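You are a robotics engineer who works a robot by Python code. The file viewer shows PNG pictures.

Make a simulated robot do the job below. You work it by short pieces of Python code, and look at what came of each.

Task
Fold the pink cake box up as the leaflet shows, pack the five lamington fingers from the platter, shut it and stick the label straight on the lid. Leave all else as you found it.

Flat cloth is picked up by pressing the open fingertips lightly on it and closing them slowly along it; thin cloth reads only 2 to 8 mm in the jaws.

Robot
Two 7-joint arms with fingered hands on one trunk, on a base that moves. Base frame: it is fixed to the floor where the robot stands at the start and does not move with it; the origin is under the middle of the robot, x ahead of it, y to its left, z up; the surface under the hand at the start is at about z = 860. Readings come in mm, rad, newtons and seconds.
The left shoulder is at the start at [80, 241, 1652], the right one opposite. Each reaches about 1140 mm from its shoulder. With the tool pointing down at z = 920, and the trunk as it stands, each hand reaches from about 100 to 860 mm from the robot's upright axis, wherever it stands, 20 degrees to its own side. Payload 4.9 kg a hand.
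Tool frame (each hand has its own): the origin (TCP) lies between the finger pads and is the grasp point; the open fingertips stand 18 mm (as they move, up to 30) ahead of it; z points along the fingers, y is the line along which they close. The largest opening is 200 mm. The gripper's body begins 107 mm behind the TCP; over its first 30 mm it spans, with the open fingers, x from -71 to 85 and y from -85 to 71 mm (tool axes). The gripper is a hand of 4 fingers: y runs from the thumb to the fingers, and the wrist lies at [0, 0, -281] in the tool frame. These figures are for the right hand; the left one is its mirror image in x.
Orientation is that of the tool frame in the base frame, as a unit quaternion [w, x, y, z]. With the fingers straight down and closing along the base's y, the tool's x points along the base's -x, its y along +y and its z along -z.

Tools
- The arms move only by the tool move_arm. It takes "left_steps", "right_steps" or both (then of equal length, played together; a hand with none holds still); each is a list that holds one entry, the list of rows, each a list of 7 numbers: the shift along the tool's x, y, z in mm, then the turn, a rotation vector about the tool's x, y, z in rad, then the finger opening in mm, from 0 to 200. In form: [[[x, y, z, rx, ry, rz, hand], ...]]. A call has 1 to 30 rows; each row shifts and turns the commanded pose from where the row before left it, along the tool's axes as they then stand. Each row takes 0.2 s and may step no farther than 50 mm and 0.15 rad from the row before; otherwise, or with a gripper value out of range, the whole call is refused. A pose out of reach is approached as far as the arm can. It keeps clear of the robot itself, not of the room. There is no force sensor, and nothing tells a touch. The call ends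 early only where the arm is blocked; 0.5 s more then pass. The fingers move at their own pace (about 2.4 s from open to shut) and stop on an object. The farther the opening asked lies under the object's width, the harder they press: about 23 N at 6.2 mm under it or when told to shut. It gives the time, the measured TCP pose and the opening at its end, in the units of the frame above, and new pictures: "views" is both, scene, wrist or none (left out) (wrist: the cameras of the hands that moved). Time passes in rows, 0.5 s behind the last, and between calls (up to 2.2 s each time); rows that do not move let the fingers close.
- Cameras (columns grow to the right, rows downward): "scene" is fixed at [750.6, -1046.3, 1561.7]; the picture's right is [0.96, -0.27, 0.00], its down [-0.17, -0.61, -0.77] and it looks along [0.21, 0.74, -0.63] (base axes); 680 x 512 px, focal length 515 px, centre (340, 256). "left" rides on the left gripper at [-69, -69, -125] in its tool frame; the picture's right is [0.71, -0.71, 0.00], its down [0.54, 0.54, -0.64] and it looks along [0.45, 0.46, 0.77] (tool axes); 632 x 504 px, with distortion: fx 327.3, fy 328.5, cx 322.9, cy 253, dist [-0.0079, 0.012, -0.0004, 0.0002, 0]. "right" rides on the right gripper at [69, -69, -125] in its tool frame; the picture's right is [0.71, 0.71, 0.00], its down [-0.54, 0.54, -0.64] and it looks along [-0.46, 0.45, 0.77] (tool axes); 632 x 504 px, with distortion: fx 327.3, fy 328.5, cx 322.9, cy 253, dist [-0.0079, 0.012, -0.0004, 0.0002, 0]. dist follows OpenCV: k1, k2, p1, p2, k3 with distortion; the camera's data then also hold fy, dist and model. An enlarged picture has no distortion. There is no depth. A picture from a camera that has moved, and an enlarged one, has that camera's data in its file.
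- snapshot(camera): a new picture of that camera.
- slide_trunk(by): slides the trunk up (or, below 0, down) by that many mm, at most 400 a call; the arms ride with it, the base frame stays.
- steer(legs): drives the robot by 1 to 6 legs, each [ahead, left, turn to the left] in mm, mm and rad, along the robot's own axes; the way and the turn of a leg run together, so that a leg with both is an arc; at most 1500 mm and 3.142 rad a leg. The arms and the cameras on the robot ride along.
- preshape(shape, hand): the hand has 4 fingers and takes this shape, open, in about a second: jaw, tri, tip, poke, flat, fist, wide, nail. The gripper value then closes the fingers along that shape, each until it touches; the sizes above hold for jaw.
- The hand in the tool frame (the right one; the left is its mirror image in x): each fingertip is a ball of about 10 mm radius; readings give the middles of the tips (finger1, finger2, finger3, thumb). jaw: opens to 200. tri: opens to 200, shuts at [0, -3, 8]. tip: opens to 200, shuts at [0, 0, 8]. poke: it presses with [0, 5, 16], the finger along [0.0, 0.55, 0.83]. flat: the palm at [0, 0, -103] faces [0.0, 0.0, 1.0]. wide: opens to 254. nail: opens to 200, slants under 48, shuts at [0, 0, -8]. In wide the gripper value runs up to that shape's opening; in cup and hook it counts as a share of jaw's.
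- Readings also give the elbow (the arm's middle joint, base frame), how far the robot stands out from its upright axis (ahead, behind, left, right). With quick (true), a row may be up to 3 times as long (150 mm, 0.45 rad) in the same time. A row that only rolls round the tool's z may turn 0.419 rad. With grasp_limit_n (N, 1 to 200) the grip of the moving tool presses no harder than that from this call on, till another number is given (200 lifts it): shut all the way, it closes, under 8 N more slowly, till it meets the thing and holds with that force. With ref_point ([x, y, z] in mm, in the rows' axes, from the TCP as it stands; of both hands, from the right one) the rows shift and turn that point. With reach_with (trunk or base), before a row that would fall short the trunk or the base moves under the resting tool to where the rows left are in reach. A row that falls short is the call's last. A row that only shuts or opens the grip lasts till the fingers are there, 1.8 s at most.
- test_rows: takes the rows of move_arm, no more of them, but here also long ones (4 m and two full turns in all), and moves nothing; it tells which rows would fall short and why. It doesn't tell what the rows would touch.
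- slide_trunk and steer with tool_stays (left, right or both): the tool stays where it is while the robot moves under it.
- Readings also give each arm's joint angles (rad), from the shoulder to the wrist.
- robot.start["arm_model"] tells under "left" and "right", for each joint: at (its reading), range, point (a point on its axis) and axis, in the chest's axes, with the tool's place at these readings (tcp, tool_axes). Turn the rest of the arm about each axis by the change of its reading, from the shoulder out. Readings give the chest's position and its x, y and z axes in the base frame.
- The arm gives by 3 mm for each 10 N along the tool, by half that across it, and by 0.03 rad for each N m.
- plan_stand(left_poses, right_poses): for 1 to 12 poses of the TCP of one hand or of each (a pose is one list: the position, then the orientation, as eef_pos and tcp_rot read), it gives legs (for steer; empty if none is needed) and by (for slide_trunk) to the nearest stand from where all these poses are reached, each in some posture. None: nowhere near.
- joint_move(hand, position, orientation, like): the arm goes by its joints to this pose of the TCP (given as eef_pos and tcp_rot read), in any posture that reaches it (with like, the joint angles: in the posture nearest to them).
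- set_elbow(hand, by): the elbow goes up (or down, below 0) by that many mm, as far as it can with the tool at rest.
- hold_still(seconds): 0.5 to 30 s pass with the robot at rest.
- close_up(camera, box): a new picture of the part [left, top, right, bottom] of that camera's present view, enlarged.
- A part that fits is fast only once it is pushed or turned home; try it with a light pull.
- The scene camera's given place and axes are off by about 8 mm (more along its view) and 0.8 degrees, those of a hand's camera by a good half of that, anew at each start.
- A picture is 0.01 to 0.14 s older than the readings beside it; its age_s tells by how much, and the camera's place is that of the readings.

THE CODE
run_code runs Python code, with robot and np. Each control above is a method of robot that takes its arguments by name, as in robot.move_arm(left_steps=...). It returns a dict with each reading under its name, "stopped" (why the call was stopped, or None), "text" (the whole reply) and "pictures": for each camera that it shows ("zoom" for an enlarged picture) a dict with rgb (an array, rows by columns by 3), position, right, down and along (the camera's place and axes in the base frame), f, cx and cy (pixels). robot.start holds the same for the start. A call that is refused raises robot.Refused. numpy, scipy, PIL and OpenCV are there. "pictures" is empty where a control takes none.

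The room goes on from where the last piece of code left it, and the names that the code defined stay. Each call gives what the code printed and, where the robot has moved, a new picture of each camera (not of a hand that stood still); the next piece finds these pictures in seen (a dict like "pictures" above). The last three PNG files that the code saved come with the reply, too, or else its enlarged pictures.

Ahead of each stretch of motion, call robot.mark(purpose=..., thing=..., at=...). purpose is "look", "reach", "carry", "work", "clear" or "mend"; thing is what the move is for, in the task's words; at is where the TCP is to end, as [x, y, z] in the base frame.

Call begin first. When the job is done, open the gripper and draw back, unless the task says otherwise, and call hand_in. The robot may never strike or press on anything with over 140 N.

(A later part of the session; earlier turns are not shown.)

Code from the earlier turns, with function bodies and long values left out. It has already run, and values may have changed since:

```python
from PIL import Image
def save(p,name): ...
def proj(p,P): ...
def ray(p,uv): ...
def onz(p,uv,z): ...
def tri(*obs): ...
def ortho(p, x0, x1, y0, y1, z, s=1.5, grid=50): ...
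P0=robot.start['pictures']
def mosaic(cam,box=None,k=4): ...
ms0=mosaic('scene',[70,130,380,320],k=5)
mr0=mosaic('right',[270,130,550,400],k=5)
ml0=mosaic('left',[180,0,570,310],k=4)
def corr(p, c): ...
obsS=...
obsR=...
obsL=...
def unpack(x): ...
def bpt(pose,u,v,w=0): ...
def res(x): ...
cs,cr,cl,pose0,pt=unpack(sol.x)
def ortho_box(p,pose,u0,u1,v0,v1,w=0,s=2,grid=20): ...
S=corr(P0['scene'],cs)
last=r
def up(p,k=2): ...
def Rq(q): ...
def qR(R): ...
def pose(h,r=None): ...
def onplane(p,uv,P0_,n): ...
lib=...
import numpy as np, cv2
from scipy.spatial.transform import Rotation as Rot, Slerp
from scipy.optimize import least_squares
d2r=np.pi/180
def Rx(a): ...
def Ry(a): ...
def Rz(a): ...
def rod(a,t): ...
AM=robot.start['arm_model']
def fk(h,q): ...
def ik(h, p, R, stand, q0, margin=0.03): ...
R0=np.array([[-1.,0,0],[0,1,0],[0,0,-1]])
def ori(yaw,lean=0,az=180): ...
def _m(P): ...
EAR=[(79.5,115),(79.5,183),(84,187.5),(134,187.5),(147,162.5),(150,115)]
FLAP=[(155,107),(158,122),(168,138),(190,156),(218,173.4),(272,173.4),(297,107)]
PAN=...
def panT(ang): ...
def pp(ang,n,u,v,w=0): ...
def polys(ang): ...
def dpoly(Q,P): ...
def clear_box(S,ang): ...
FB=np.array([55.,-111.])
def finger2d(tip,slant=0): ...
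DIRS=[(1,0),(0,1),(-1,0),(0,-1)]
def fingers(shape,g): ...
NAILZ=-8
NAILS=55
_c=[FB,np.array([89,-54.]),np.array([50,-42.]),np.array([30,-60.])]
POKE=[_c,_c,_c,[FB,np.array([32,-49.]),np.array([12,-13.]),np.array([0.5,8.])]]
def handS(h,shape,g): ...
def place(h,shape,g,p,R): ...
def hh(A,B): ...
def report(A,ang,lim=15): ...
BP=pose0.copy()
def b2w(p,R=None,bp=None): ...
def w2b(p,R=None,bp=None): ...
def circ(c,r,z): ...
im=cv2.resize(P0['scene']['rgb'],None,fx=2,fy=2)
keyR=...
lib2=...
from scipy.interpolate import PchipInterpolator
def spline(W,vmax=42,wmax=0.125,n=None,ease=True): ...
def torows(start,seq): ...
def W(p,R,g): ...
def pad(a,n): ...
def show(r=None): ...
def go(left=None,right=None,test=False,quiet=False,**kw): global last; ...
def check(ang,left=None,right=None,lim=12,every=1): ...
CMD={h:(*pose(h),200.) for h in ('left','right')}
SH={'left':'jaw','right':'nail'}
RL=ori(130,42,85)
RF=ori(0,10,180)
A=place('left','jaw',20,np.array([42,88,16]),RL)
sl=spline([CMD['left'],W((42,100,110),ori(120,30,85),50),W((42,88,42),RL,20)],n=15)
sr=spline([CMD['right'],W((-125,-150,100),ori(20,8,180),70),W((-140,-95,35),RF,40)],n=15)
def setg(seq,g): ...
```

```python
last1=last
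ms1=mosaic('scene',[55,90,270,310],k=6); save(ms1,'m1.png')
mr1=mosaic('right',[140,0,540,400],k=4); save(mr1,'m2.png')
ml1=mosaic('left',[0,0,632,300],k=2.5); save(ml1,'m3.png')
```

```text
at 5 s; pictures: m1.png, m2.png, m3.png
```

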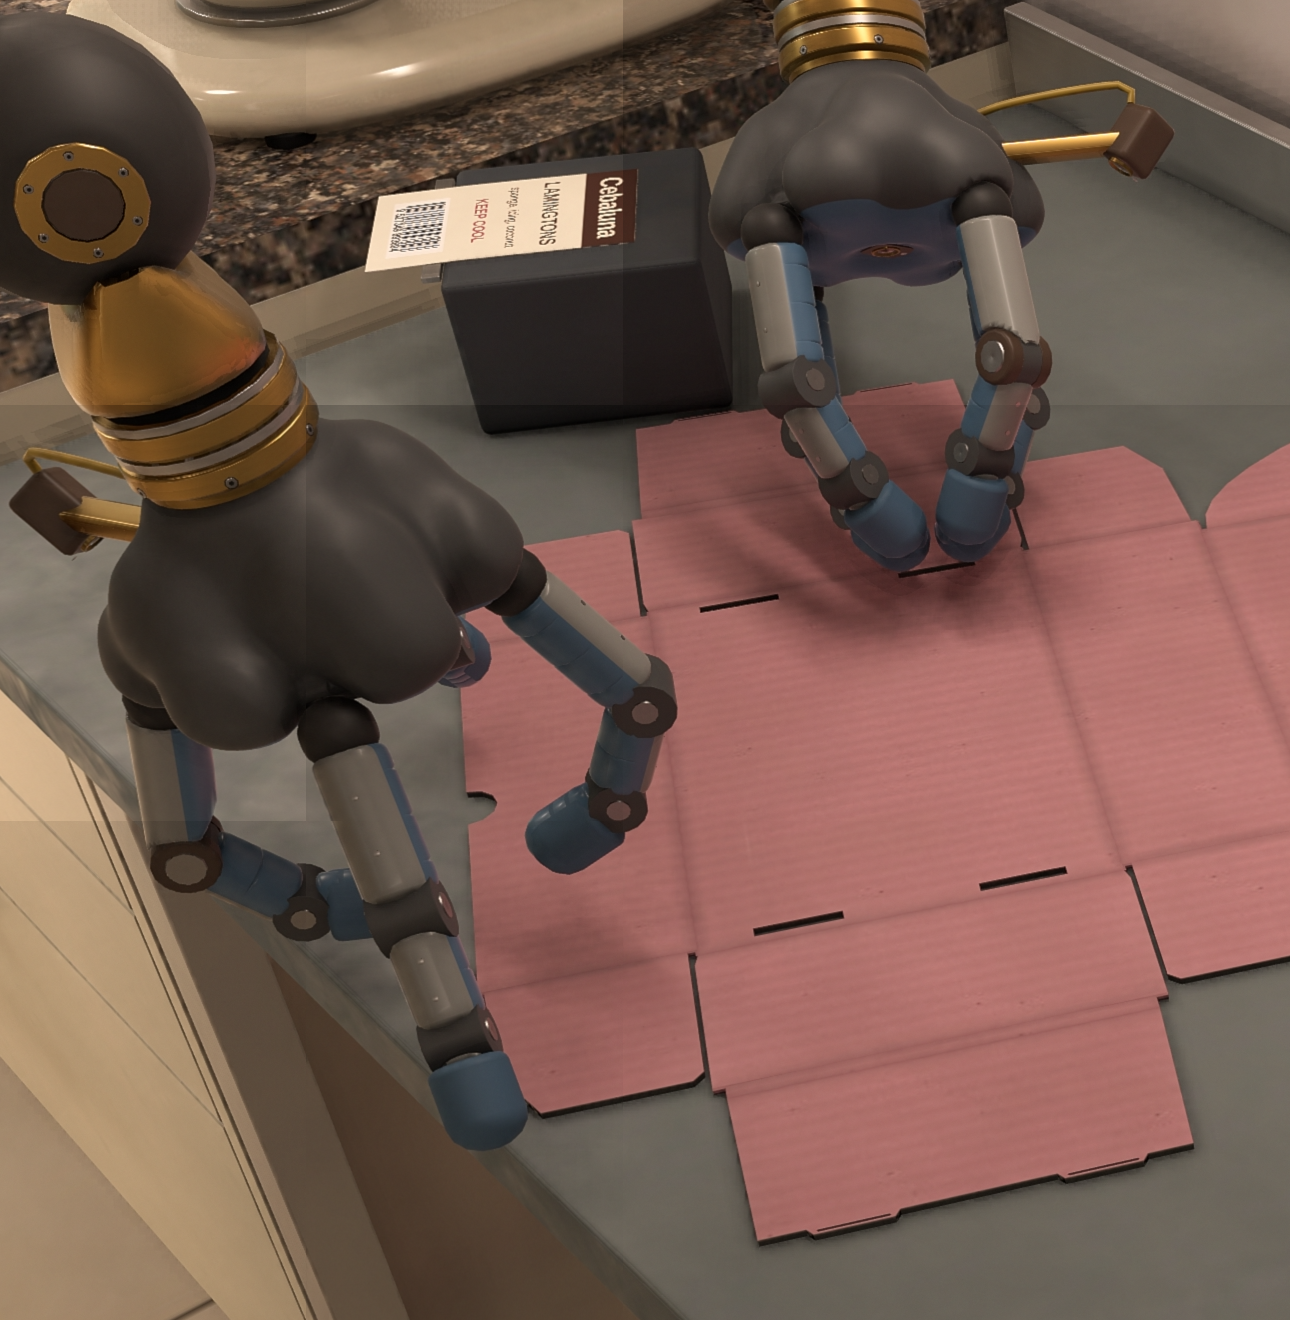

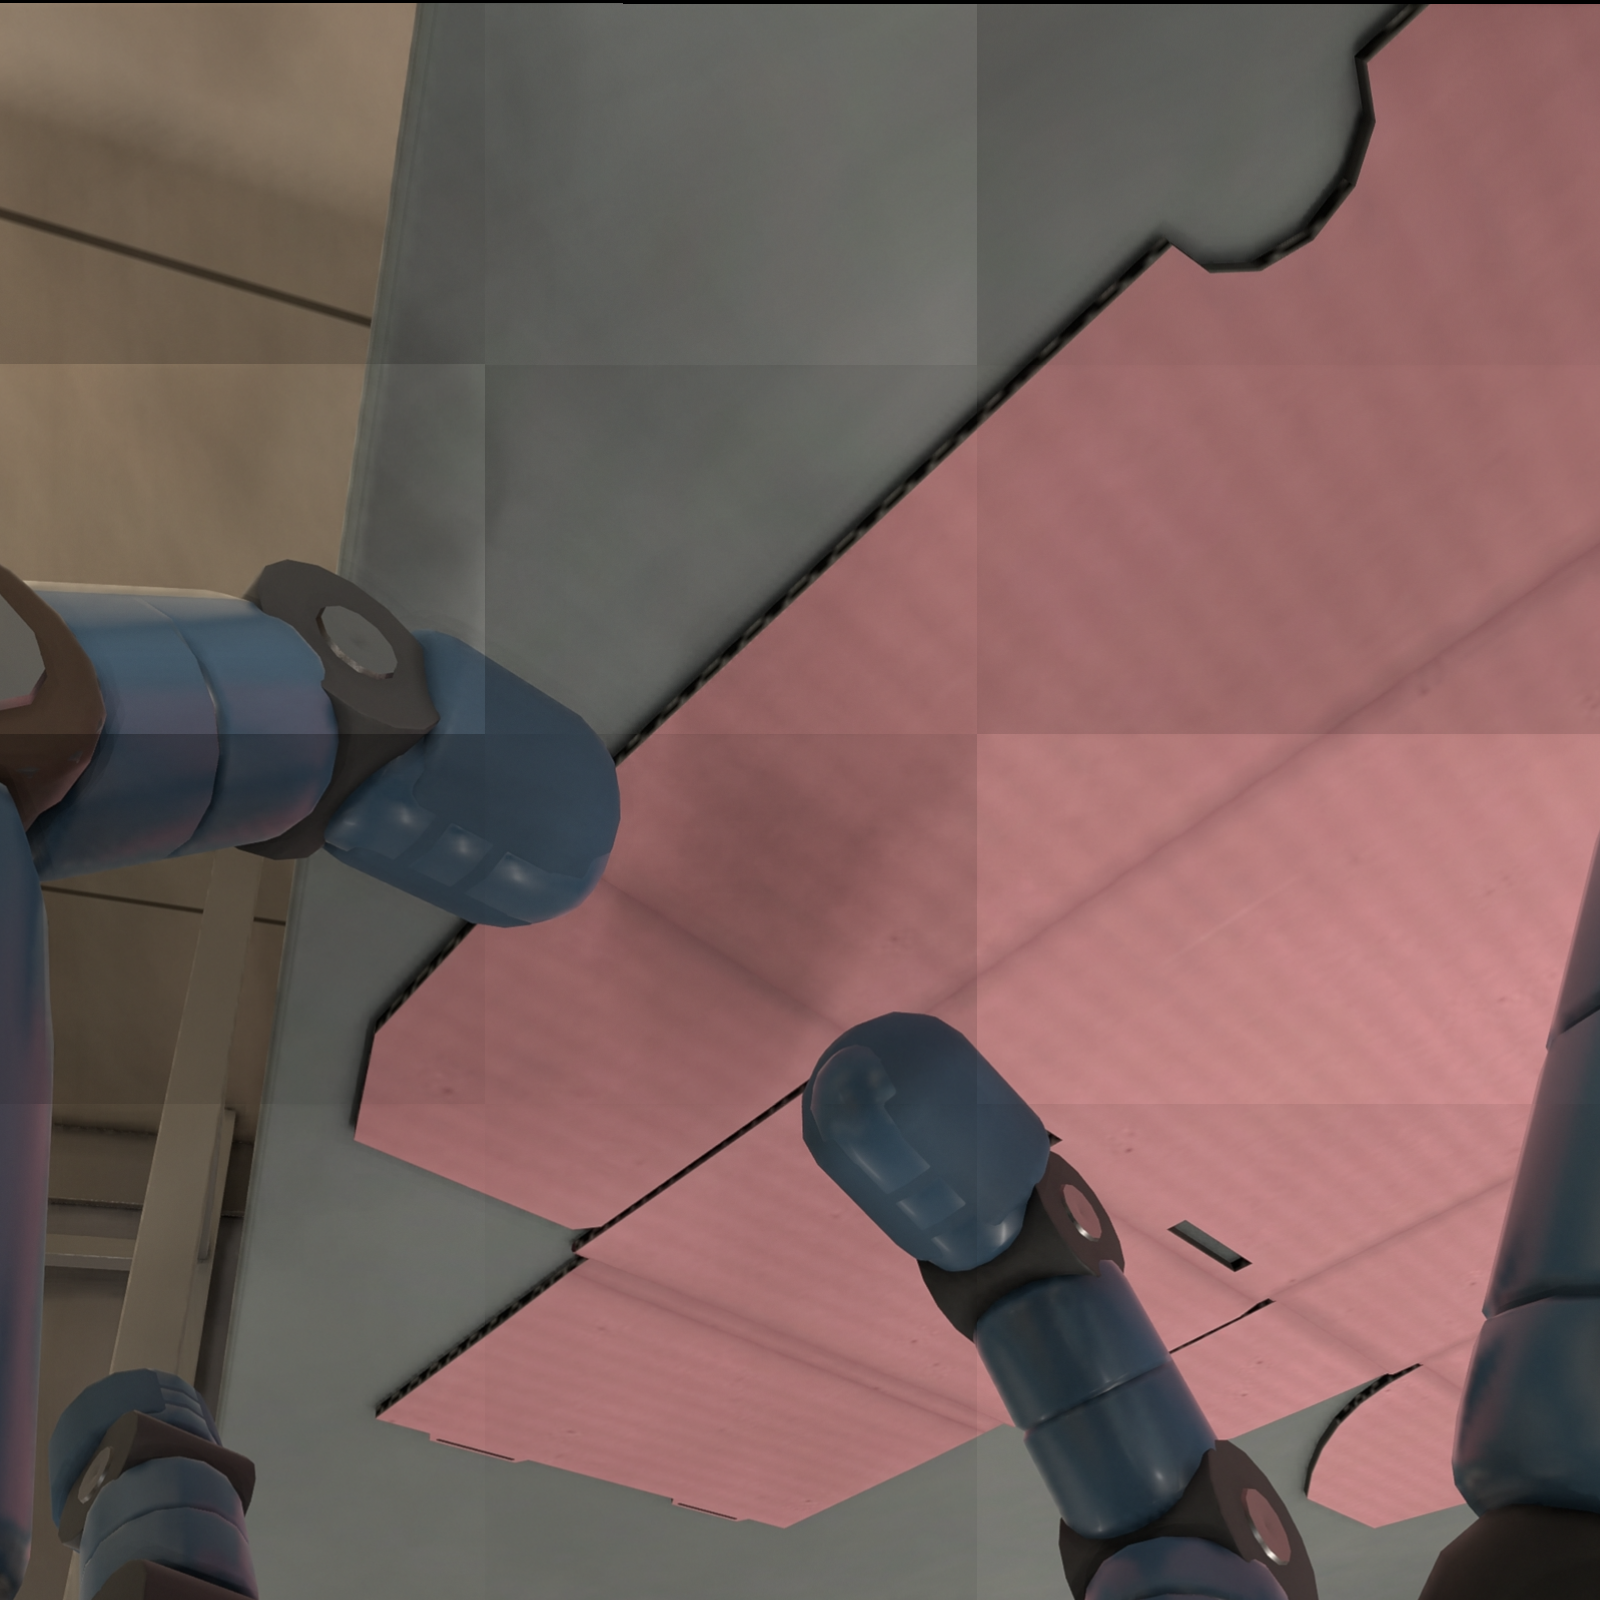

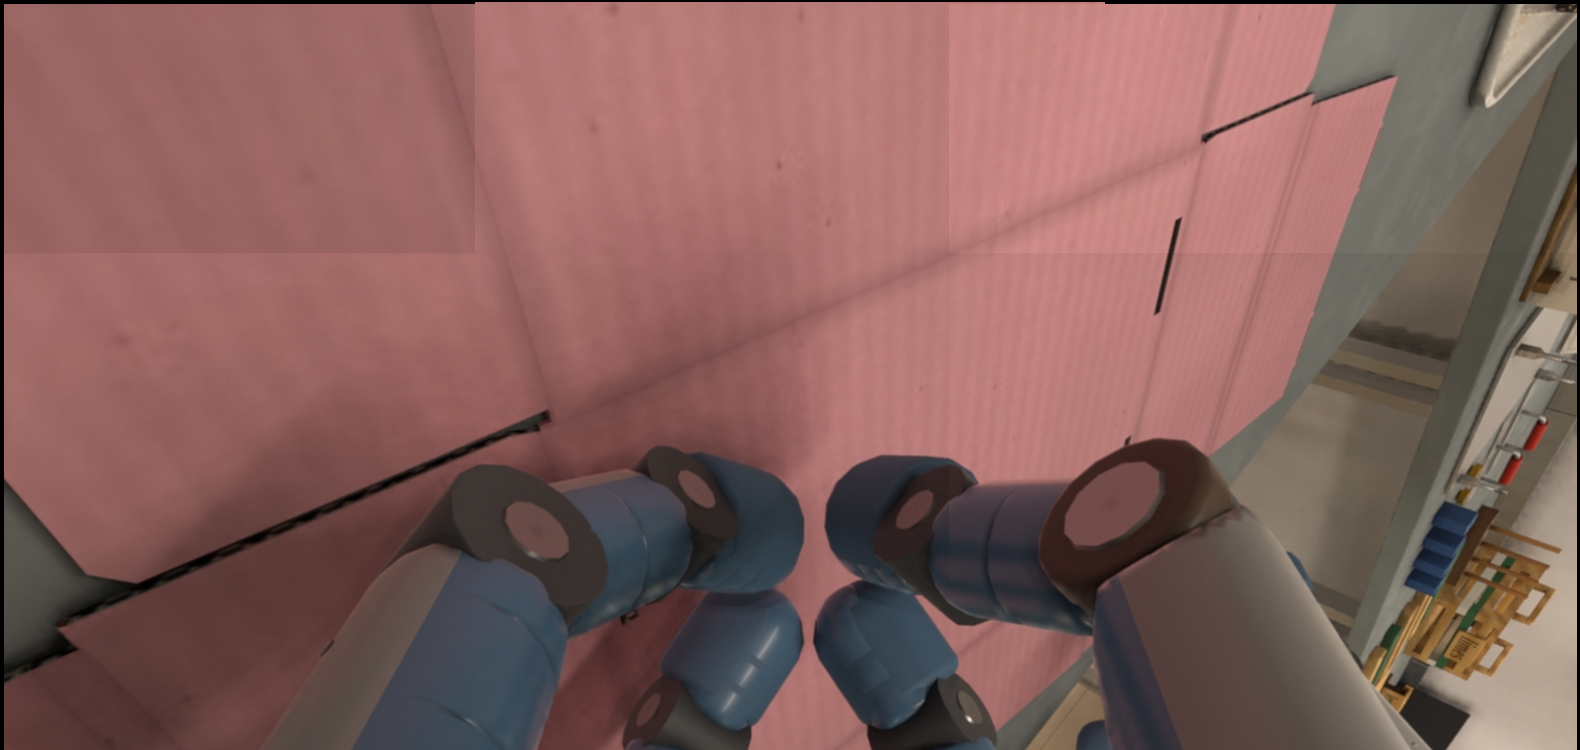

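```python
OBS=[(ms0,'s',obsS),(mr0,'r',obsR),(ml0,'l',obsL),
(mr1,'r',[('fe3',-1,(376,1034)),('fe2',-1,(355,1140)),('fe1',-1,(573,1230)),('outN',-1,(575,1251)),('inN',-1,(377,1417)),('inF',-1,(784,1528)),('s2n',-1,(1177,1224)),('s2f',-1,(1243,1267)),('fl2',-1,(1308,1498)),('fl1',-1,(1374,1528)),('notch',-1,(1171,244)),('notch',1,(1366,63))]),
(ml1,'l',[('outF',1,(60,627)),('be1',1,(85,575)),('outF',-1,(1313,93)),('inF',-1,(1396,76)),('inN',-1,(1284,396)),('s2f',-1,(1179,218)),('s2n',-1,(1158,313))]),
(ms1,'s',[('inN',1,(636,429)),('inF',1,(954,380)),('outN',1,(632,521)),('s1n',1,(701,609)),('s1f',1,(778,596)),('s2n',1,(899,575)),('s2f',1,(974,564)),('notch',-1,(469,825)),('notch',1,(467,792)),('outN',-1,(712,1090)),('inN',-1,(758,1241)),('inF',-1,(1193,1145))])]
pt['notch']=np.array([-152,10.5]); names=sorted(pt)
def unp(x):
    return {'s':x[0:6],'r':x[6:12],'l':x[12:18]},x[18:22],x[22:22+6*len(OBS)].reshape(-1,6),dict(zip(names,x[22+6*len(OBS):].reshape(-1,2)))
def res2(x):
    C,ps,E,pt=unp(x); r=[]
    for (m,k,ob),e in zip(OBS,E):
        q=corr(m,C[k]+(e if k!='s' else 0))
        for n,s,uv in ob: r+=list((proj(q,bpt(ps,pt[n][0],s*pt[n][1]))-uv)/1.5)
        r+=list(e[:3]/0.6)+list(e[3:]/0.002)
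    r+=list(C['s'][:3]/[6,6,10])+list(C['s'][3:]/0.011)
    for c in (C['r'],C['l']): r+=list(c[:3]/3)+list(c[3:]/0.006)
    r.append((ps[3]-862)/4); r.append((pt['inF'][0]+pt['inN'][0])/0.1)
    return np.array(r)
x0=np.r_[cs,cr,cl,pose0,np.zeros(6*len(OBS)),np.array([pt[n] for n in names]).ravel()]
sol=least_squares(res2,x0,x_scale='jac')
CC,ps,E,pt=unp(sol.x); cov=np.linalg.inv(sol.jac.T@sol.jac)
np.set_printoptions(precision=4)
print(CC,ps,np.sqrt(np.diag(cov))[:22],np.sqrt(np.mean(sol.fun**2)),np.abs(sol.fun).max()); print(E)
np.set_printoptions(precision=1); print(pt)
def C_(m,cam=None): return corr(m,CC[(cam or m['cam'])[0]])
p,R=pose('right',last1)
c=C_(ms1)
for uv,off in [((645,712),-13),((618,810),-12),((186,868),-14),((303,918),-12),((526,835),0),((568,873),0),((540,860),0),((620,845),0),((580,785),0)]:
    X=onplane(c,np.array(uv),p+R[:,0]*off,R[:,0]); print(uv,R.T@(X-p))
c=C_(mr1)
for uv,off in [((357,640),12),((1081,1212),12),((1268,1527),13)]:
    X=onplane(c,np.array(uv),p+R[:,0]*off,R[:,0]); print(uv,R.T@(X-p))
```

```text
{'s': array([-2.8496, -2.1541,  8.4428, -0.0116, -0.0017, -0.0004]), 'r': array([ 1.3183,  0.0681, -0.2271, -0.0083,  0.0031,  0.0065]), 'l': array([-0.7003,  0.0573, -4.1214,  0.0033,  0.0002,  0.0046])} [698.9991   0.6842   0.0585 861.8608] [2.5838 2.0938 3.4922 0.0012 0.0022 0.0019 1.0338 1.2299 1.5898 0.0017 0.0023 0.0025 1.4092 1.6382 1.1626 0.003  0.003  0.0028 0.9256 0.7264 0.0027
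 1.5281] 0.48595857701573114 1.4027442662748701
[[-0.      0.      0.      0.      0.     -0.    ]
 [ 0.0138  0.0094 -0.1628 -0.0008 -0.0001 -0.    ]
 [ 0.1377 -0.097  -0.0545 -0.      0.0006 -0.0006]
 [ 0.039  -0.0067  0.1537 -0.0001  0.0005  0.0008]
 [-0.1657  0.0993 -0.1104  0.0004 -0.0006  0.0011]
 [ 0.     -0.     -0.     -0.      0.     -0.    ]]
{'be1': array([ 83.1, 187.1]), 'be2': array([133.4, 187. ]), 'be3': array([146.1, 162.2]), 'fe1': array([-83.6, 187.2]), 'fe2': array([-133.2,  187.2]), 'fe3': array([-146. ,  162.2]), 'fl1': array([270.6, 172.8]), 'fl2': array([217. , 172.7]), 'fw': array([-151.1,  115.8]), 'inF': array([ 70.5, 272.6]), 'inN': array([-70.5, 272.8]), 'lidF': array([301. , 107.2]), 'notch': array([-151.4,   11. ]), 'outF': array([ 77.4, 193.7]), 'outN': array([-77.8, 193.8]), 's1f': array([-24.9, 111.7]), 's1n': array([-56.2, 111.7]), 's2f': array([ 56. , 111.6]), 's2n': array([ 24.8, 111.6])}
(645, 712) [-13.   79.1 -51.2]
(618, 810) [-12.   55.7 -17. ]
(186, 868) [-14.  -76.8 -50.8]
(303, 918) [-12.  -54.2 -16.3]
(526, 835) [ -0.   21.6 -11.4]
(568, 873) [ 0.  27.8  9.1]
(540, 860) [ 0.  21.6  0.2]
(620, 845) [ 0.  48.2  4.9]
(580, 785) [  0.   45.9 -23.7]
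(357, 640) [ 12.  -55.8 -14.7]
(1081, 1212) [ 12.   55.1 -14.2]
(1268, 1527) [ 13.   78.9 -48.5]
at 5 s; pictures: none, as the robot has not moved
```

```python
BP=ps.copy()
for n in list(PAN):
    par,p_,a_,P_=PAN[n]
    PAN[n]=(par,None if p_ is None else (p_[0]*0.995,p_[1]*0.997),a_,[(u*0.995,v*0.997) for u,v in P_])
NAILS=80
robot.mark(purpose='reach',thing='pink cake box, with its far lid in reach',at=list(map(float,CMD['right'][0])))
r=robot.steer(legs=[[215,-125,0.14]],tool_stays='both'); last=r; show(); print(r['text'][-300:])
if not r['stopped']:
    r=robot.slide_trunk(by=-70,tool_stays='both'); last=r; show()
```

```text
left box [37.5 92.9 41.1] err [-3.6  3.4  1.7] rot [-0.2 -0.1 -0.1] g 20.3 q [-0.209, 0.108, 0.412, 1.328, 0.642, -1.698, 1.988]
   tips [[-19.7, -0.1, 7.8], [-0.2, 20.1, 7.6], [20.1, 0.4, 8.1], [0.1, -20.2, 7.8]]
right box [-144.8  -93.    33.5] err [-4.4  1.1  1.1] rot [-0.4 -0.2  0.2] g 39.4 q [-0.398, -0.382, -0.25, 1.922, -0.213, -1.419, 0.716]
   tips [[143.9, -0.1, -10.6], [-0.3, 29.6, -7.8], [-146.5, -0.4, -12.8], [0.3, -28.2, -8.2]]
t 10.6 stopped None base [221.0, -111.1, 0.135] chest [222.9, -105.6, 1652.6]
6]
right_elbow: [215.9, -393.0, 1223.3]
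trunk travel left (down, up): [-670.0, 170.0]
robot x, y, heading: [221.0, -111.1, 0.135]
stands out: [677.0, 300.0, 379.0, 359.0]
chest position: [222.9, -105.6, 1652.6]
chest axes: [[0.9904, 0.1384, -0.002], [-0.1384, 0.9904, -0.0002], [0.0019, 0.0005, 1.0]]
left box [37.6 92.7 41.5] err [-3.5  3.2  2.1] rot [-0.2 -0.1 -0.1] g 20.3 q [-0.237, 0.082, 0.422, 1.527, 0.675, -1.827, 2.108]
   tips [[-19.7, -0.1, 7.8], [-0.2, 20.1, 7.6], [20.1, 0.4, 8.1], [0.1, -20.2, 7.8]]
right box [-145.1  -93.4   35.5] err [-4.7  0.7  3.1] rot [-0.4 -0.2  0.2] g 39.4 q [-0.403, -0.387, -0.26, 2.093, -0.218, -1.583, 0.693]
   tips [[143.9, -0.1, -10.6], [-0.3, 29.6, -7.8], [-146.5, -0.4, -12.8], [0.3, -28.2, -8.2]]
t 12.3 stopped None base [220.9, -111.1, 0.135] chest [223.2, -106.5, 1583.0]
at 12 s; pictures: scene, right, left
```

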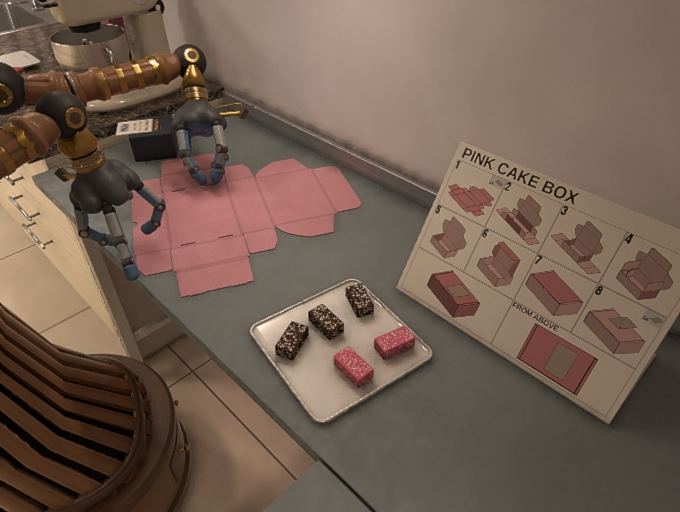

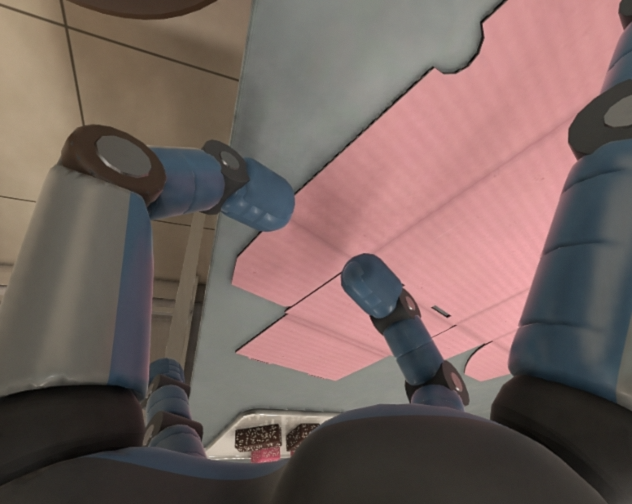

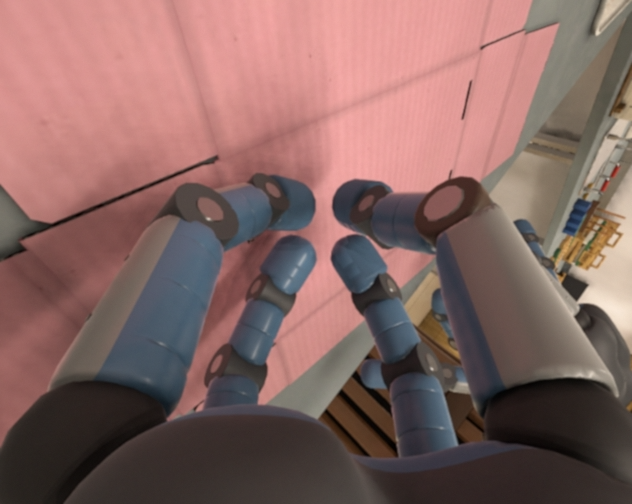

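```python
for h in CMD: CMD[h]=(*pose(h),CMD[h][2])
RF=ori(0,7,180)
sl=spline([CMD['left'],W((42,88,23),RL,20)],vmax=8)
sr=spline([CMD['right'],W((-141,-95,3.5),RF,40)],vmax=10)
print(len(sl),len(sr))
robot.mark(purpose='reach',thing='edge of the front wall of the pink cake box',at=list(map(float,sr[-1][0])))
r=go(sl,sr)
m=mosaic('right',[200,120,420,300],k=5); save(m,'m2.png')
m=mosaic('scene',[65,200,178,285],k=6); up(m).save('m1.png')
```

```text
5 5
TEXT ["left joints allow a turn about the tool's z of: [5.061, -0.873]", "right joints allow a turn about the tool's z of: [1.571, -4.189]"]
left box [42.7 89.7 24.3] err [0.6 1.7 1.3] rot [-0.1 -0.1 -0. ] g 20.3 q [-0.236, 0.098, 0.419, 1.47, 0.661, -1.791, 2.082]
   tips [[-18.3, -1.0, 7.5], [1.1, 18.1, 6.8], [20.1, 0.4, 8.1], [0.1, -20.2, 7.8]]
right box [-140.9  -95.2    3. ] err [ 0.1 -0.2 -0.5] rot [-0.2  0.2 -0. ] g 40.1 q [-0.379, -0.358, -0.241, 2.0, -0.161, -1.559, 0.675]
   tips [[143.9, -0.1, -10.6], [-0.3, 29.6, -7.8], [-146.5, -0.4, -12.8], [0.1, -29.7, -9.3]]
t 13.8 stopped None base [220.9, -111.1, 0.135] chest [222.2, -106.4, 1585.0]
at 14 s; pictures: scene, right, left, m2.png, m1.png
```

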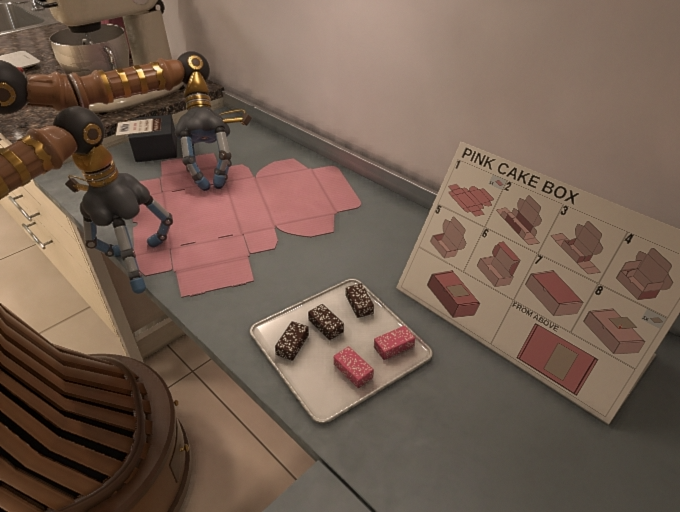

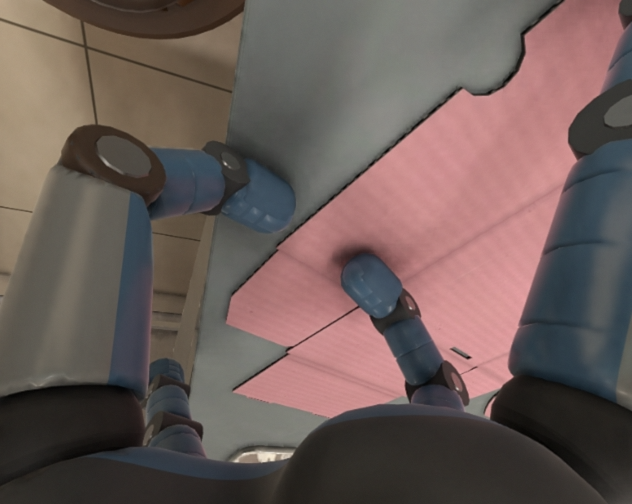

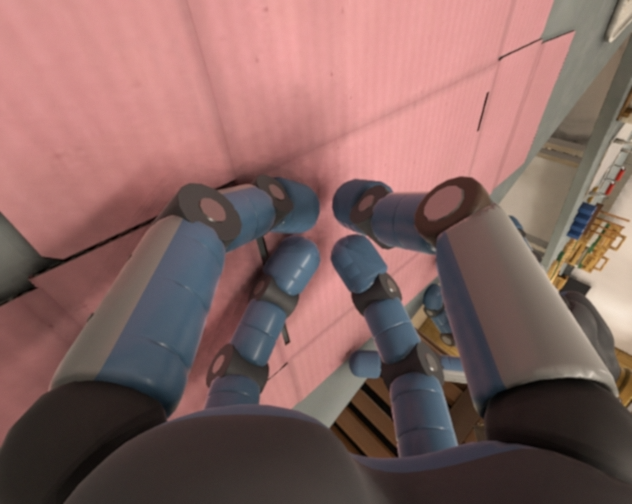

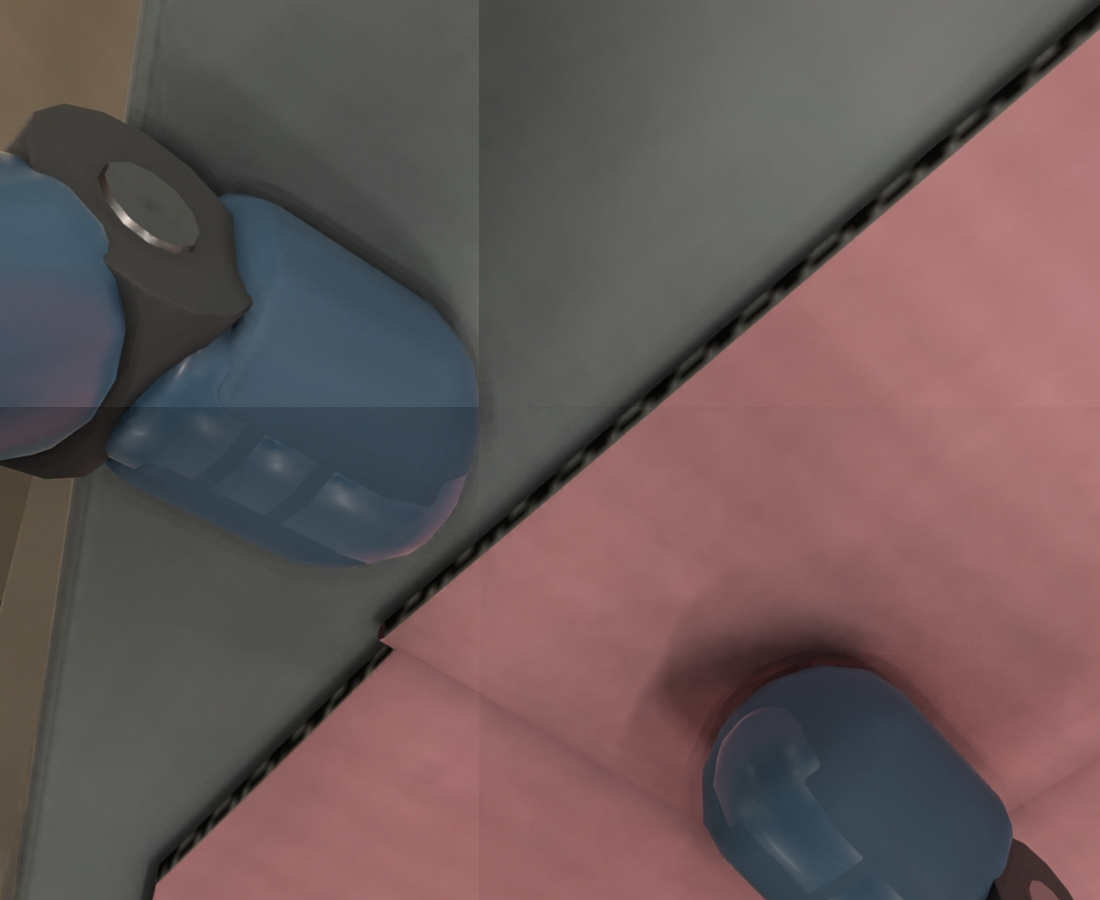

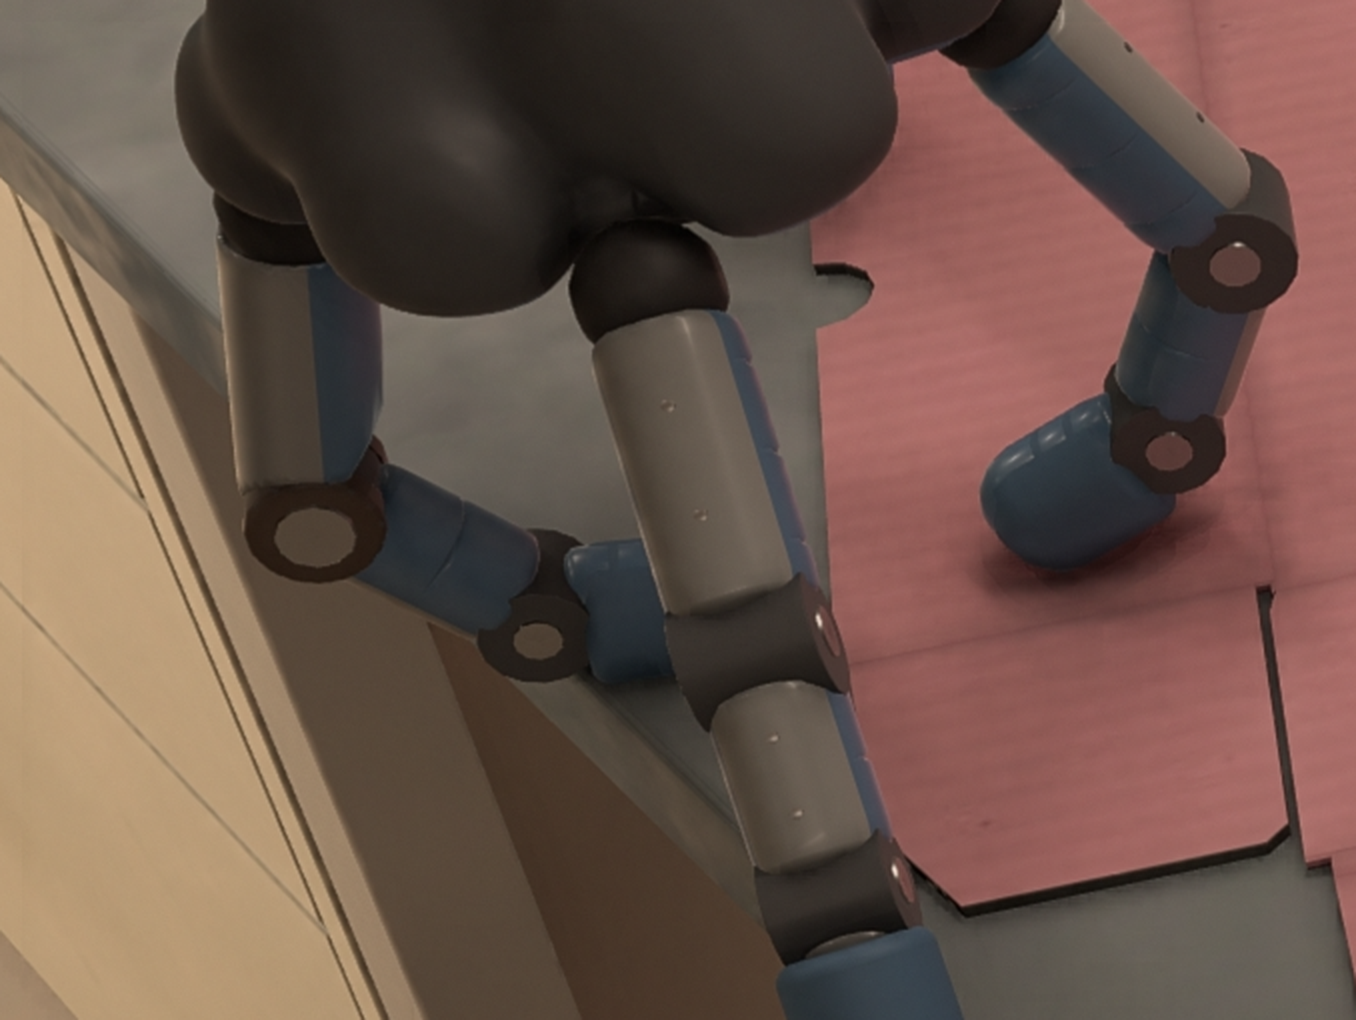

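```python
sr=spline([CMD['right'],W((-128,-95,3.2),RF,40)],vmax=4)
robot.mark(purpose='work',thing='front wall of the pink cake box',at=list(map(float,sr[-1][0])))
r=go(None,sr)
def overlay(m,ang,bp=None,col=(0,255,0),th=1,only=None):
    c=C_(m); im=m['rgb'].copy()
    for n,P in polys(ang).items():
        if only and n not in only: continue
        uv=proj(c,b2w(P,bp=bp))
        if np.all(np.abs(uv)<9000): cv2.polylines(im,[np.int32(np.round((uv-.5)*16))],True,col,th,cv2.LINE_AA,4)
    return Image.fromarray(im)
m=mosaic('right',[200,60,500,400],k=4); overlay(m,{}).save('m2.png')
m=mosaic('scene',[65,200,200,300],k=6); overlay(m,{}).save('m1.png')
```

```text
TEXT ["right joints allow a turn about the tool's z of: [1.745, -4.189]"]
left box [43.1 88.8 26.1] err [1.  0.9 3.1] rot [-0.1 -0.1 -0. ] g 19.7 q [-0.236, 0.098, 0.419, 1.473, 0.663, -1.791, 2.086]
   tips [[-18.3, 0.4, 8.2], [-0.6, 18.7, 8.2], [20.1, 0.4, 8.1], [0.1, -20.2, 7.8]]
right box [-128.9  -95.8    3.1] err [-0.9 -0.9 -0.1] rot [-0.2  0.3 -0. ] g 40.2 q [-0.37, -0.335, -0.229, 1.988, -0.148, -1.567, 0.658]
   tips [[143.9, -0.1, -10.6], [-0.3, 29.6, -7.8], [-146.5, -0.4, -12.8], [-0.4, -30.1, -8.5]]
t 15.5 stopped None base [220.9, -111.1, 0.135] chest [221.9, -106.8, 1584.9]
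at 15 s; pictures: scene, right, m2.png, m1.png
```

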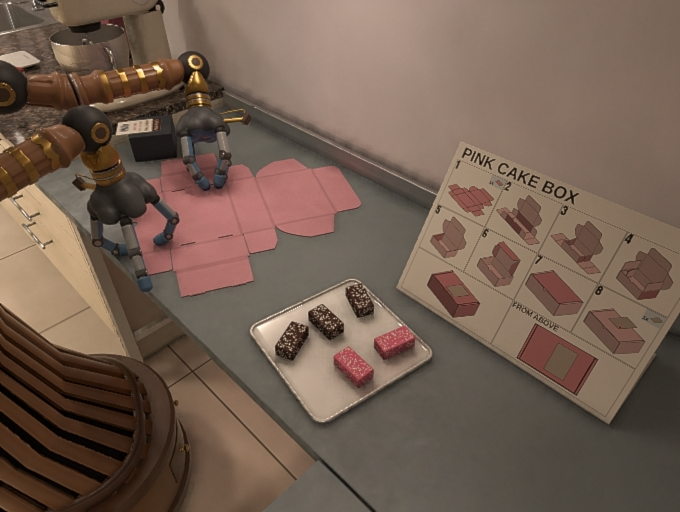

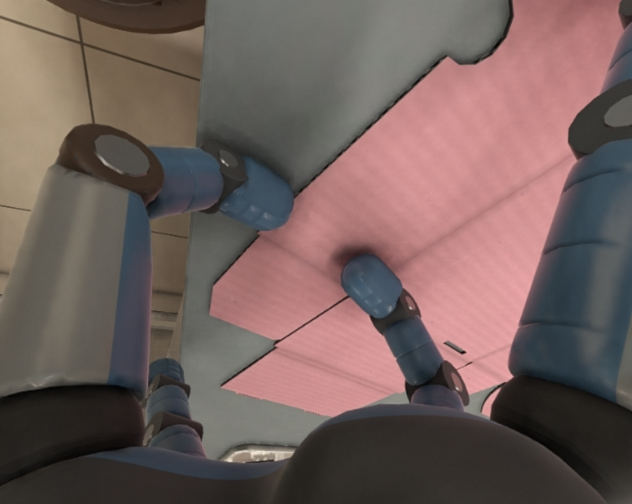

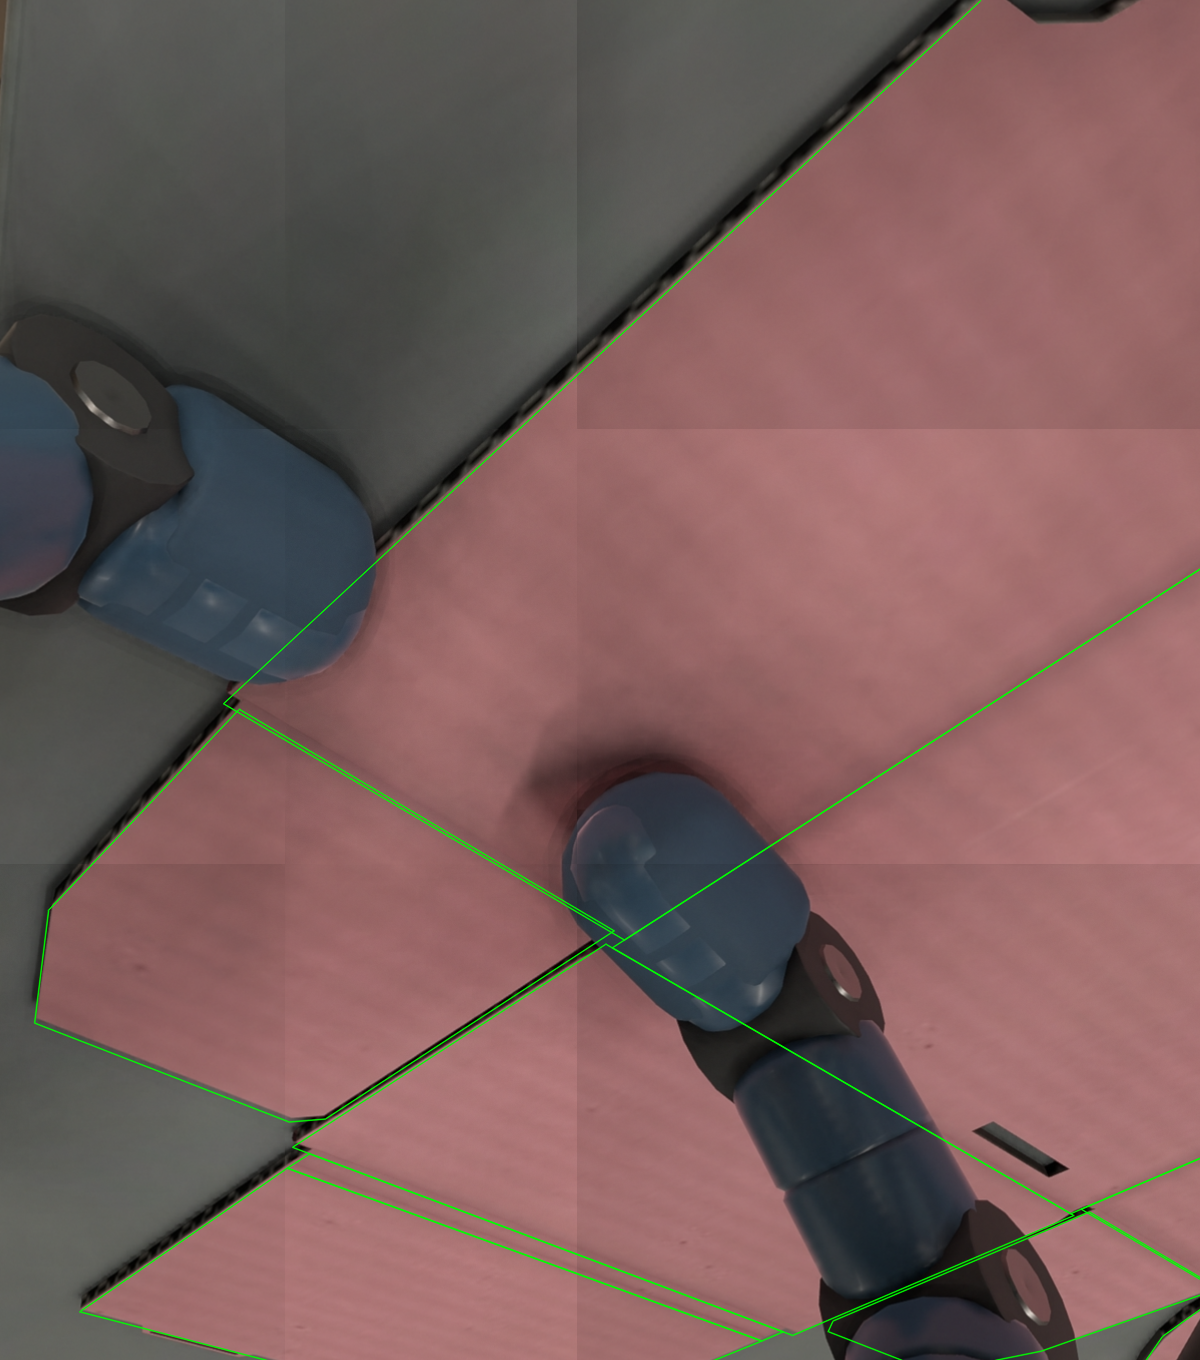

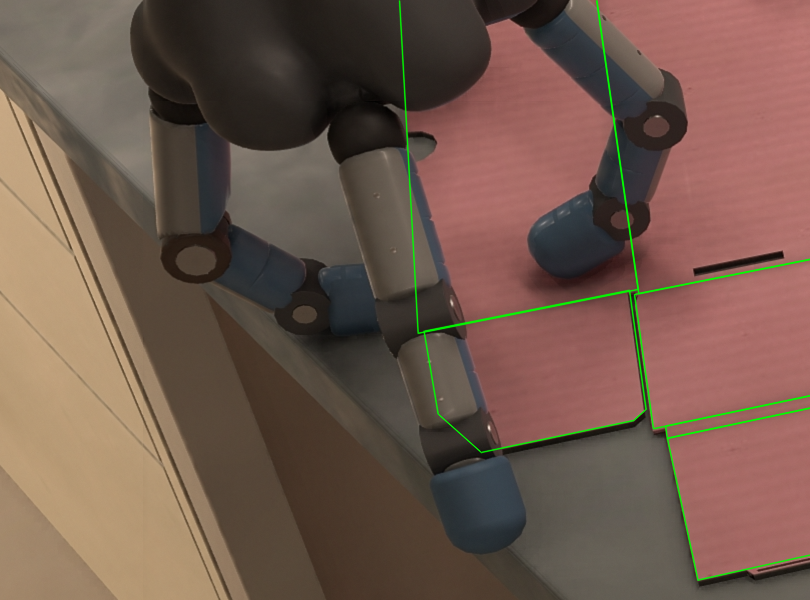

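```python
TH=np.array([0,-29.5,-8.])   # thumb ball centre, nail shape, opening 40
def frontpose(psi,rho,lean,v=-95,g=40):
    R=ori(0,lean,180); c=np.array([-76.1-rho*np.cos(psi*d2r),v,-1+rho*np.sin(psi*d2r)])
    return W(c-R@TH,R,g)
print(w2b(frontpose(6,84,7)[0]))
CMD['left']=(pose('left')[0],CMD['left'][1],20)
sr=[frontpose(a,b,l) for a,b,l in [(8,83.5,7),(13,83.5,7),(20,84,6.5),(28,84,6),(37,84,5.5),(45,84,5)]]
sl=[W((42,88,23),RL,20)]
robot.mark(purpose='work',thing='front wall of the pink cake box',at=list(map(float,sr[-1][0])))
r=go(sl,sr)
m=mosaic('scene',[65,150,290,310],k=5); overlay(m,{'F':45}).save('m1.png')
```

```text
[-129.4  -95.     3.4]
TEXT ["left joints allow a turn about the tool's z of: [5.061, -0.873]", "right joints allow a turn about the tool's z of: [2.443, -3.84]"]
left box [42.1 88.2 27.6] err [0.1 0.2 4.6] rot [-0.1 -0.1  0.1] g 20.3 q [-0.237, 0.096, 0.417, 1.477, 0.663, -1.791, 2.086]
   tips [[-18.7, -0.1, 8.0], [-0.6, 18.7, 8.2], [20.1, 0.4, 8.1], [0.1, -20.2, 7.8]]
right box [-103.7  -93.9   49.8] err [ 1.7  1.2 -3.2] rot [ 0.  -0.3  0.1] g 40.1 q [-0.351, -0.272, -0.22, 2.056, -0.115, -1.714, 0.62]
   tips [[143.9, -0.1, -10.6], [-0.3, 29.6, -7.8], [-146.5, -0.4, -12.8], [-0.4, -30.1, -8.5]]
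t 17.9 stopped None base [220.9, -111.1, 0.135] chest [220.3, -107.2, 1583.7]
at 18 s; pictures: scene, right, m1.png
```

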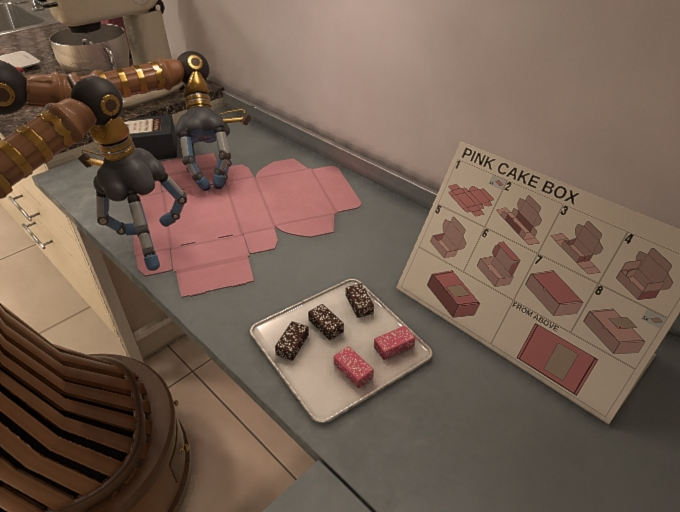

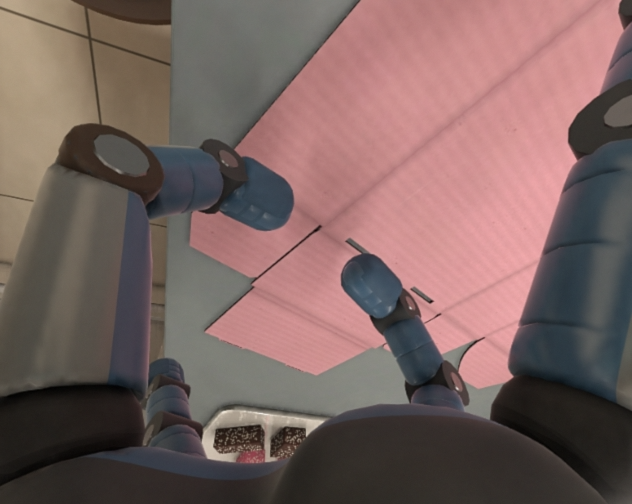

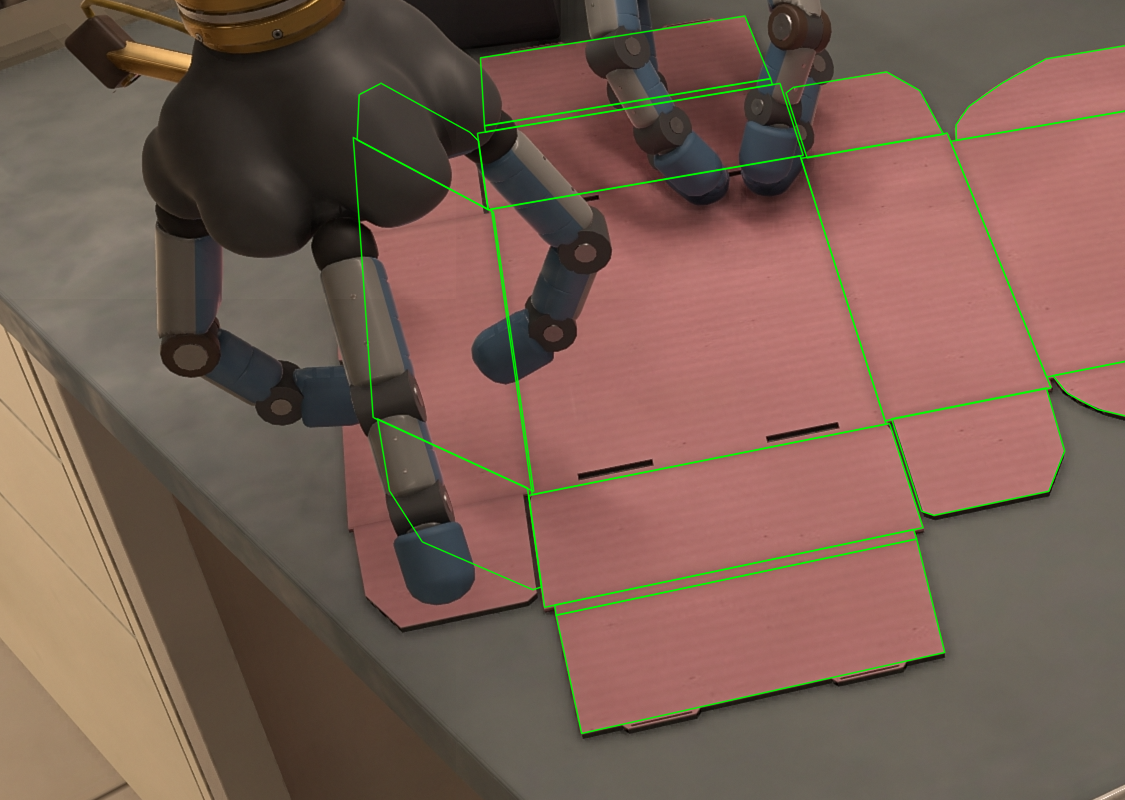

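```python
print(last['text'])
for h in ('left','right'):
    p,R,_,_=fk(h,np.array(last[h+'_joint angles'])); A=np.array(last['chest axes']).T
    print(h,A@p+np.array(last['chest position'])-pose(h)[0])
for rr in (last1,robot.start):
  for h in ('left','right'):
    p,R,_,_=fk(h,np.array(rr[h+'_joint angles'])); A=np.array(rr['chest axes']).T
    print(h,A@p+np.array(rr['chest position'])-pose(h,rr)[0])
ml2=mosaic('left',[0,0,632,400],k=2.5); overlay(ml2,{}).save('m2.png')
mr2=mosaic('right',[150,0,540,400],k=3); overlay(mr2,{}).save('m3.png')
```

```text
t: 17.9
left_eef_pos: [735.9, 91.2, 889.5]
left_tcp_rot: [-0.141, -0.345, 0.867, -0.33]
left_grip_width: 20.3
left_shape: jaw
left_fingertips: [[-18.7, -0.1, 8.0], [-0.6, 18.7, 8.2], [20.1, 0.4, 8.1], [0.1, -20.2, 7.8]]
left_joint angles: [-0.237, 0.096, 0.417, 1.477, 0.663, -1.791, 2.086]
left_elbow: [348.8, 151.6, 1143.6]
right_eef_pos: [601.0, -99.1, 911.7]
right_tcp_rot: [0.032, 0.685, 0.727, 0.034]
right_grip_width: 40.1
right_shape: nail
right_fingertips: [[143.9, -0.1, -10.6], [-0.3, 29.6, -7.8], [-146.5, -0.4, -12.8], [-0.4, -30.1, -8.5]]
right_joint angles: [-0.351, -0.272, -0.22, 2.056, -0.115, -1.714, 0.62]
right_elbow: [255.8, -366.8, 1142.8]
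left joints allow a turn about the tool's z of: [5.061, -0.873]
right joints allow a turn about the tool's z of: [2.443, -3.84]
trunk travel left (down, up): [-600.0, 240.0]
robot x, y, heading: [220.9, -111.1, 0.135]
stands out: [681.0, 300.0, 374.0, 341.0]
chest position: [220.3, -107.2, 1583.7]
chest axes: [[0.9904, 0.1384, -0.001], [-0.1384, 0.9904, -0.0003], [0.0009, 0.0004, 1.0]]
left [-4.4 -0.8  1.8]
right [-6.3 -0.8  1.7]
left [-3.7  2.6  2.2]
right [-3.5  1.6  1.4]
left [-2.8  2.4  0.8]
right [-4.  -0.1  2. ]
at 18 s; pictures: m2.png, m3.png
```

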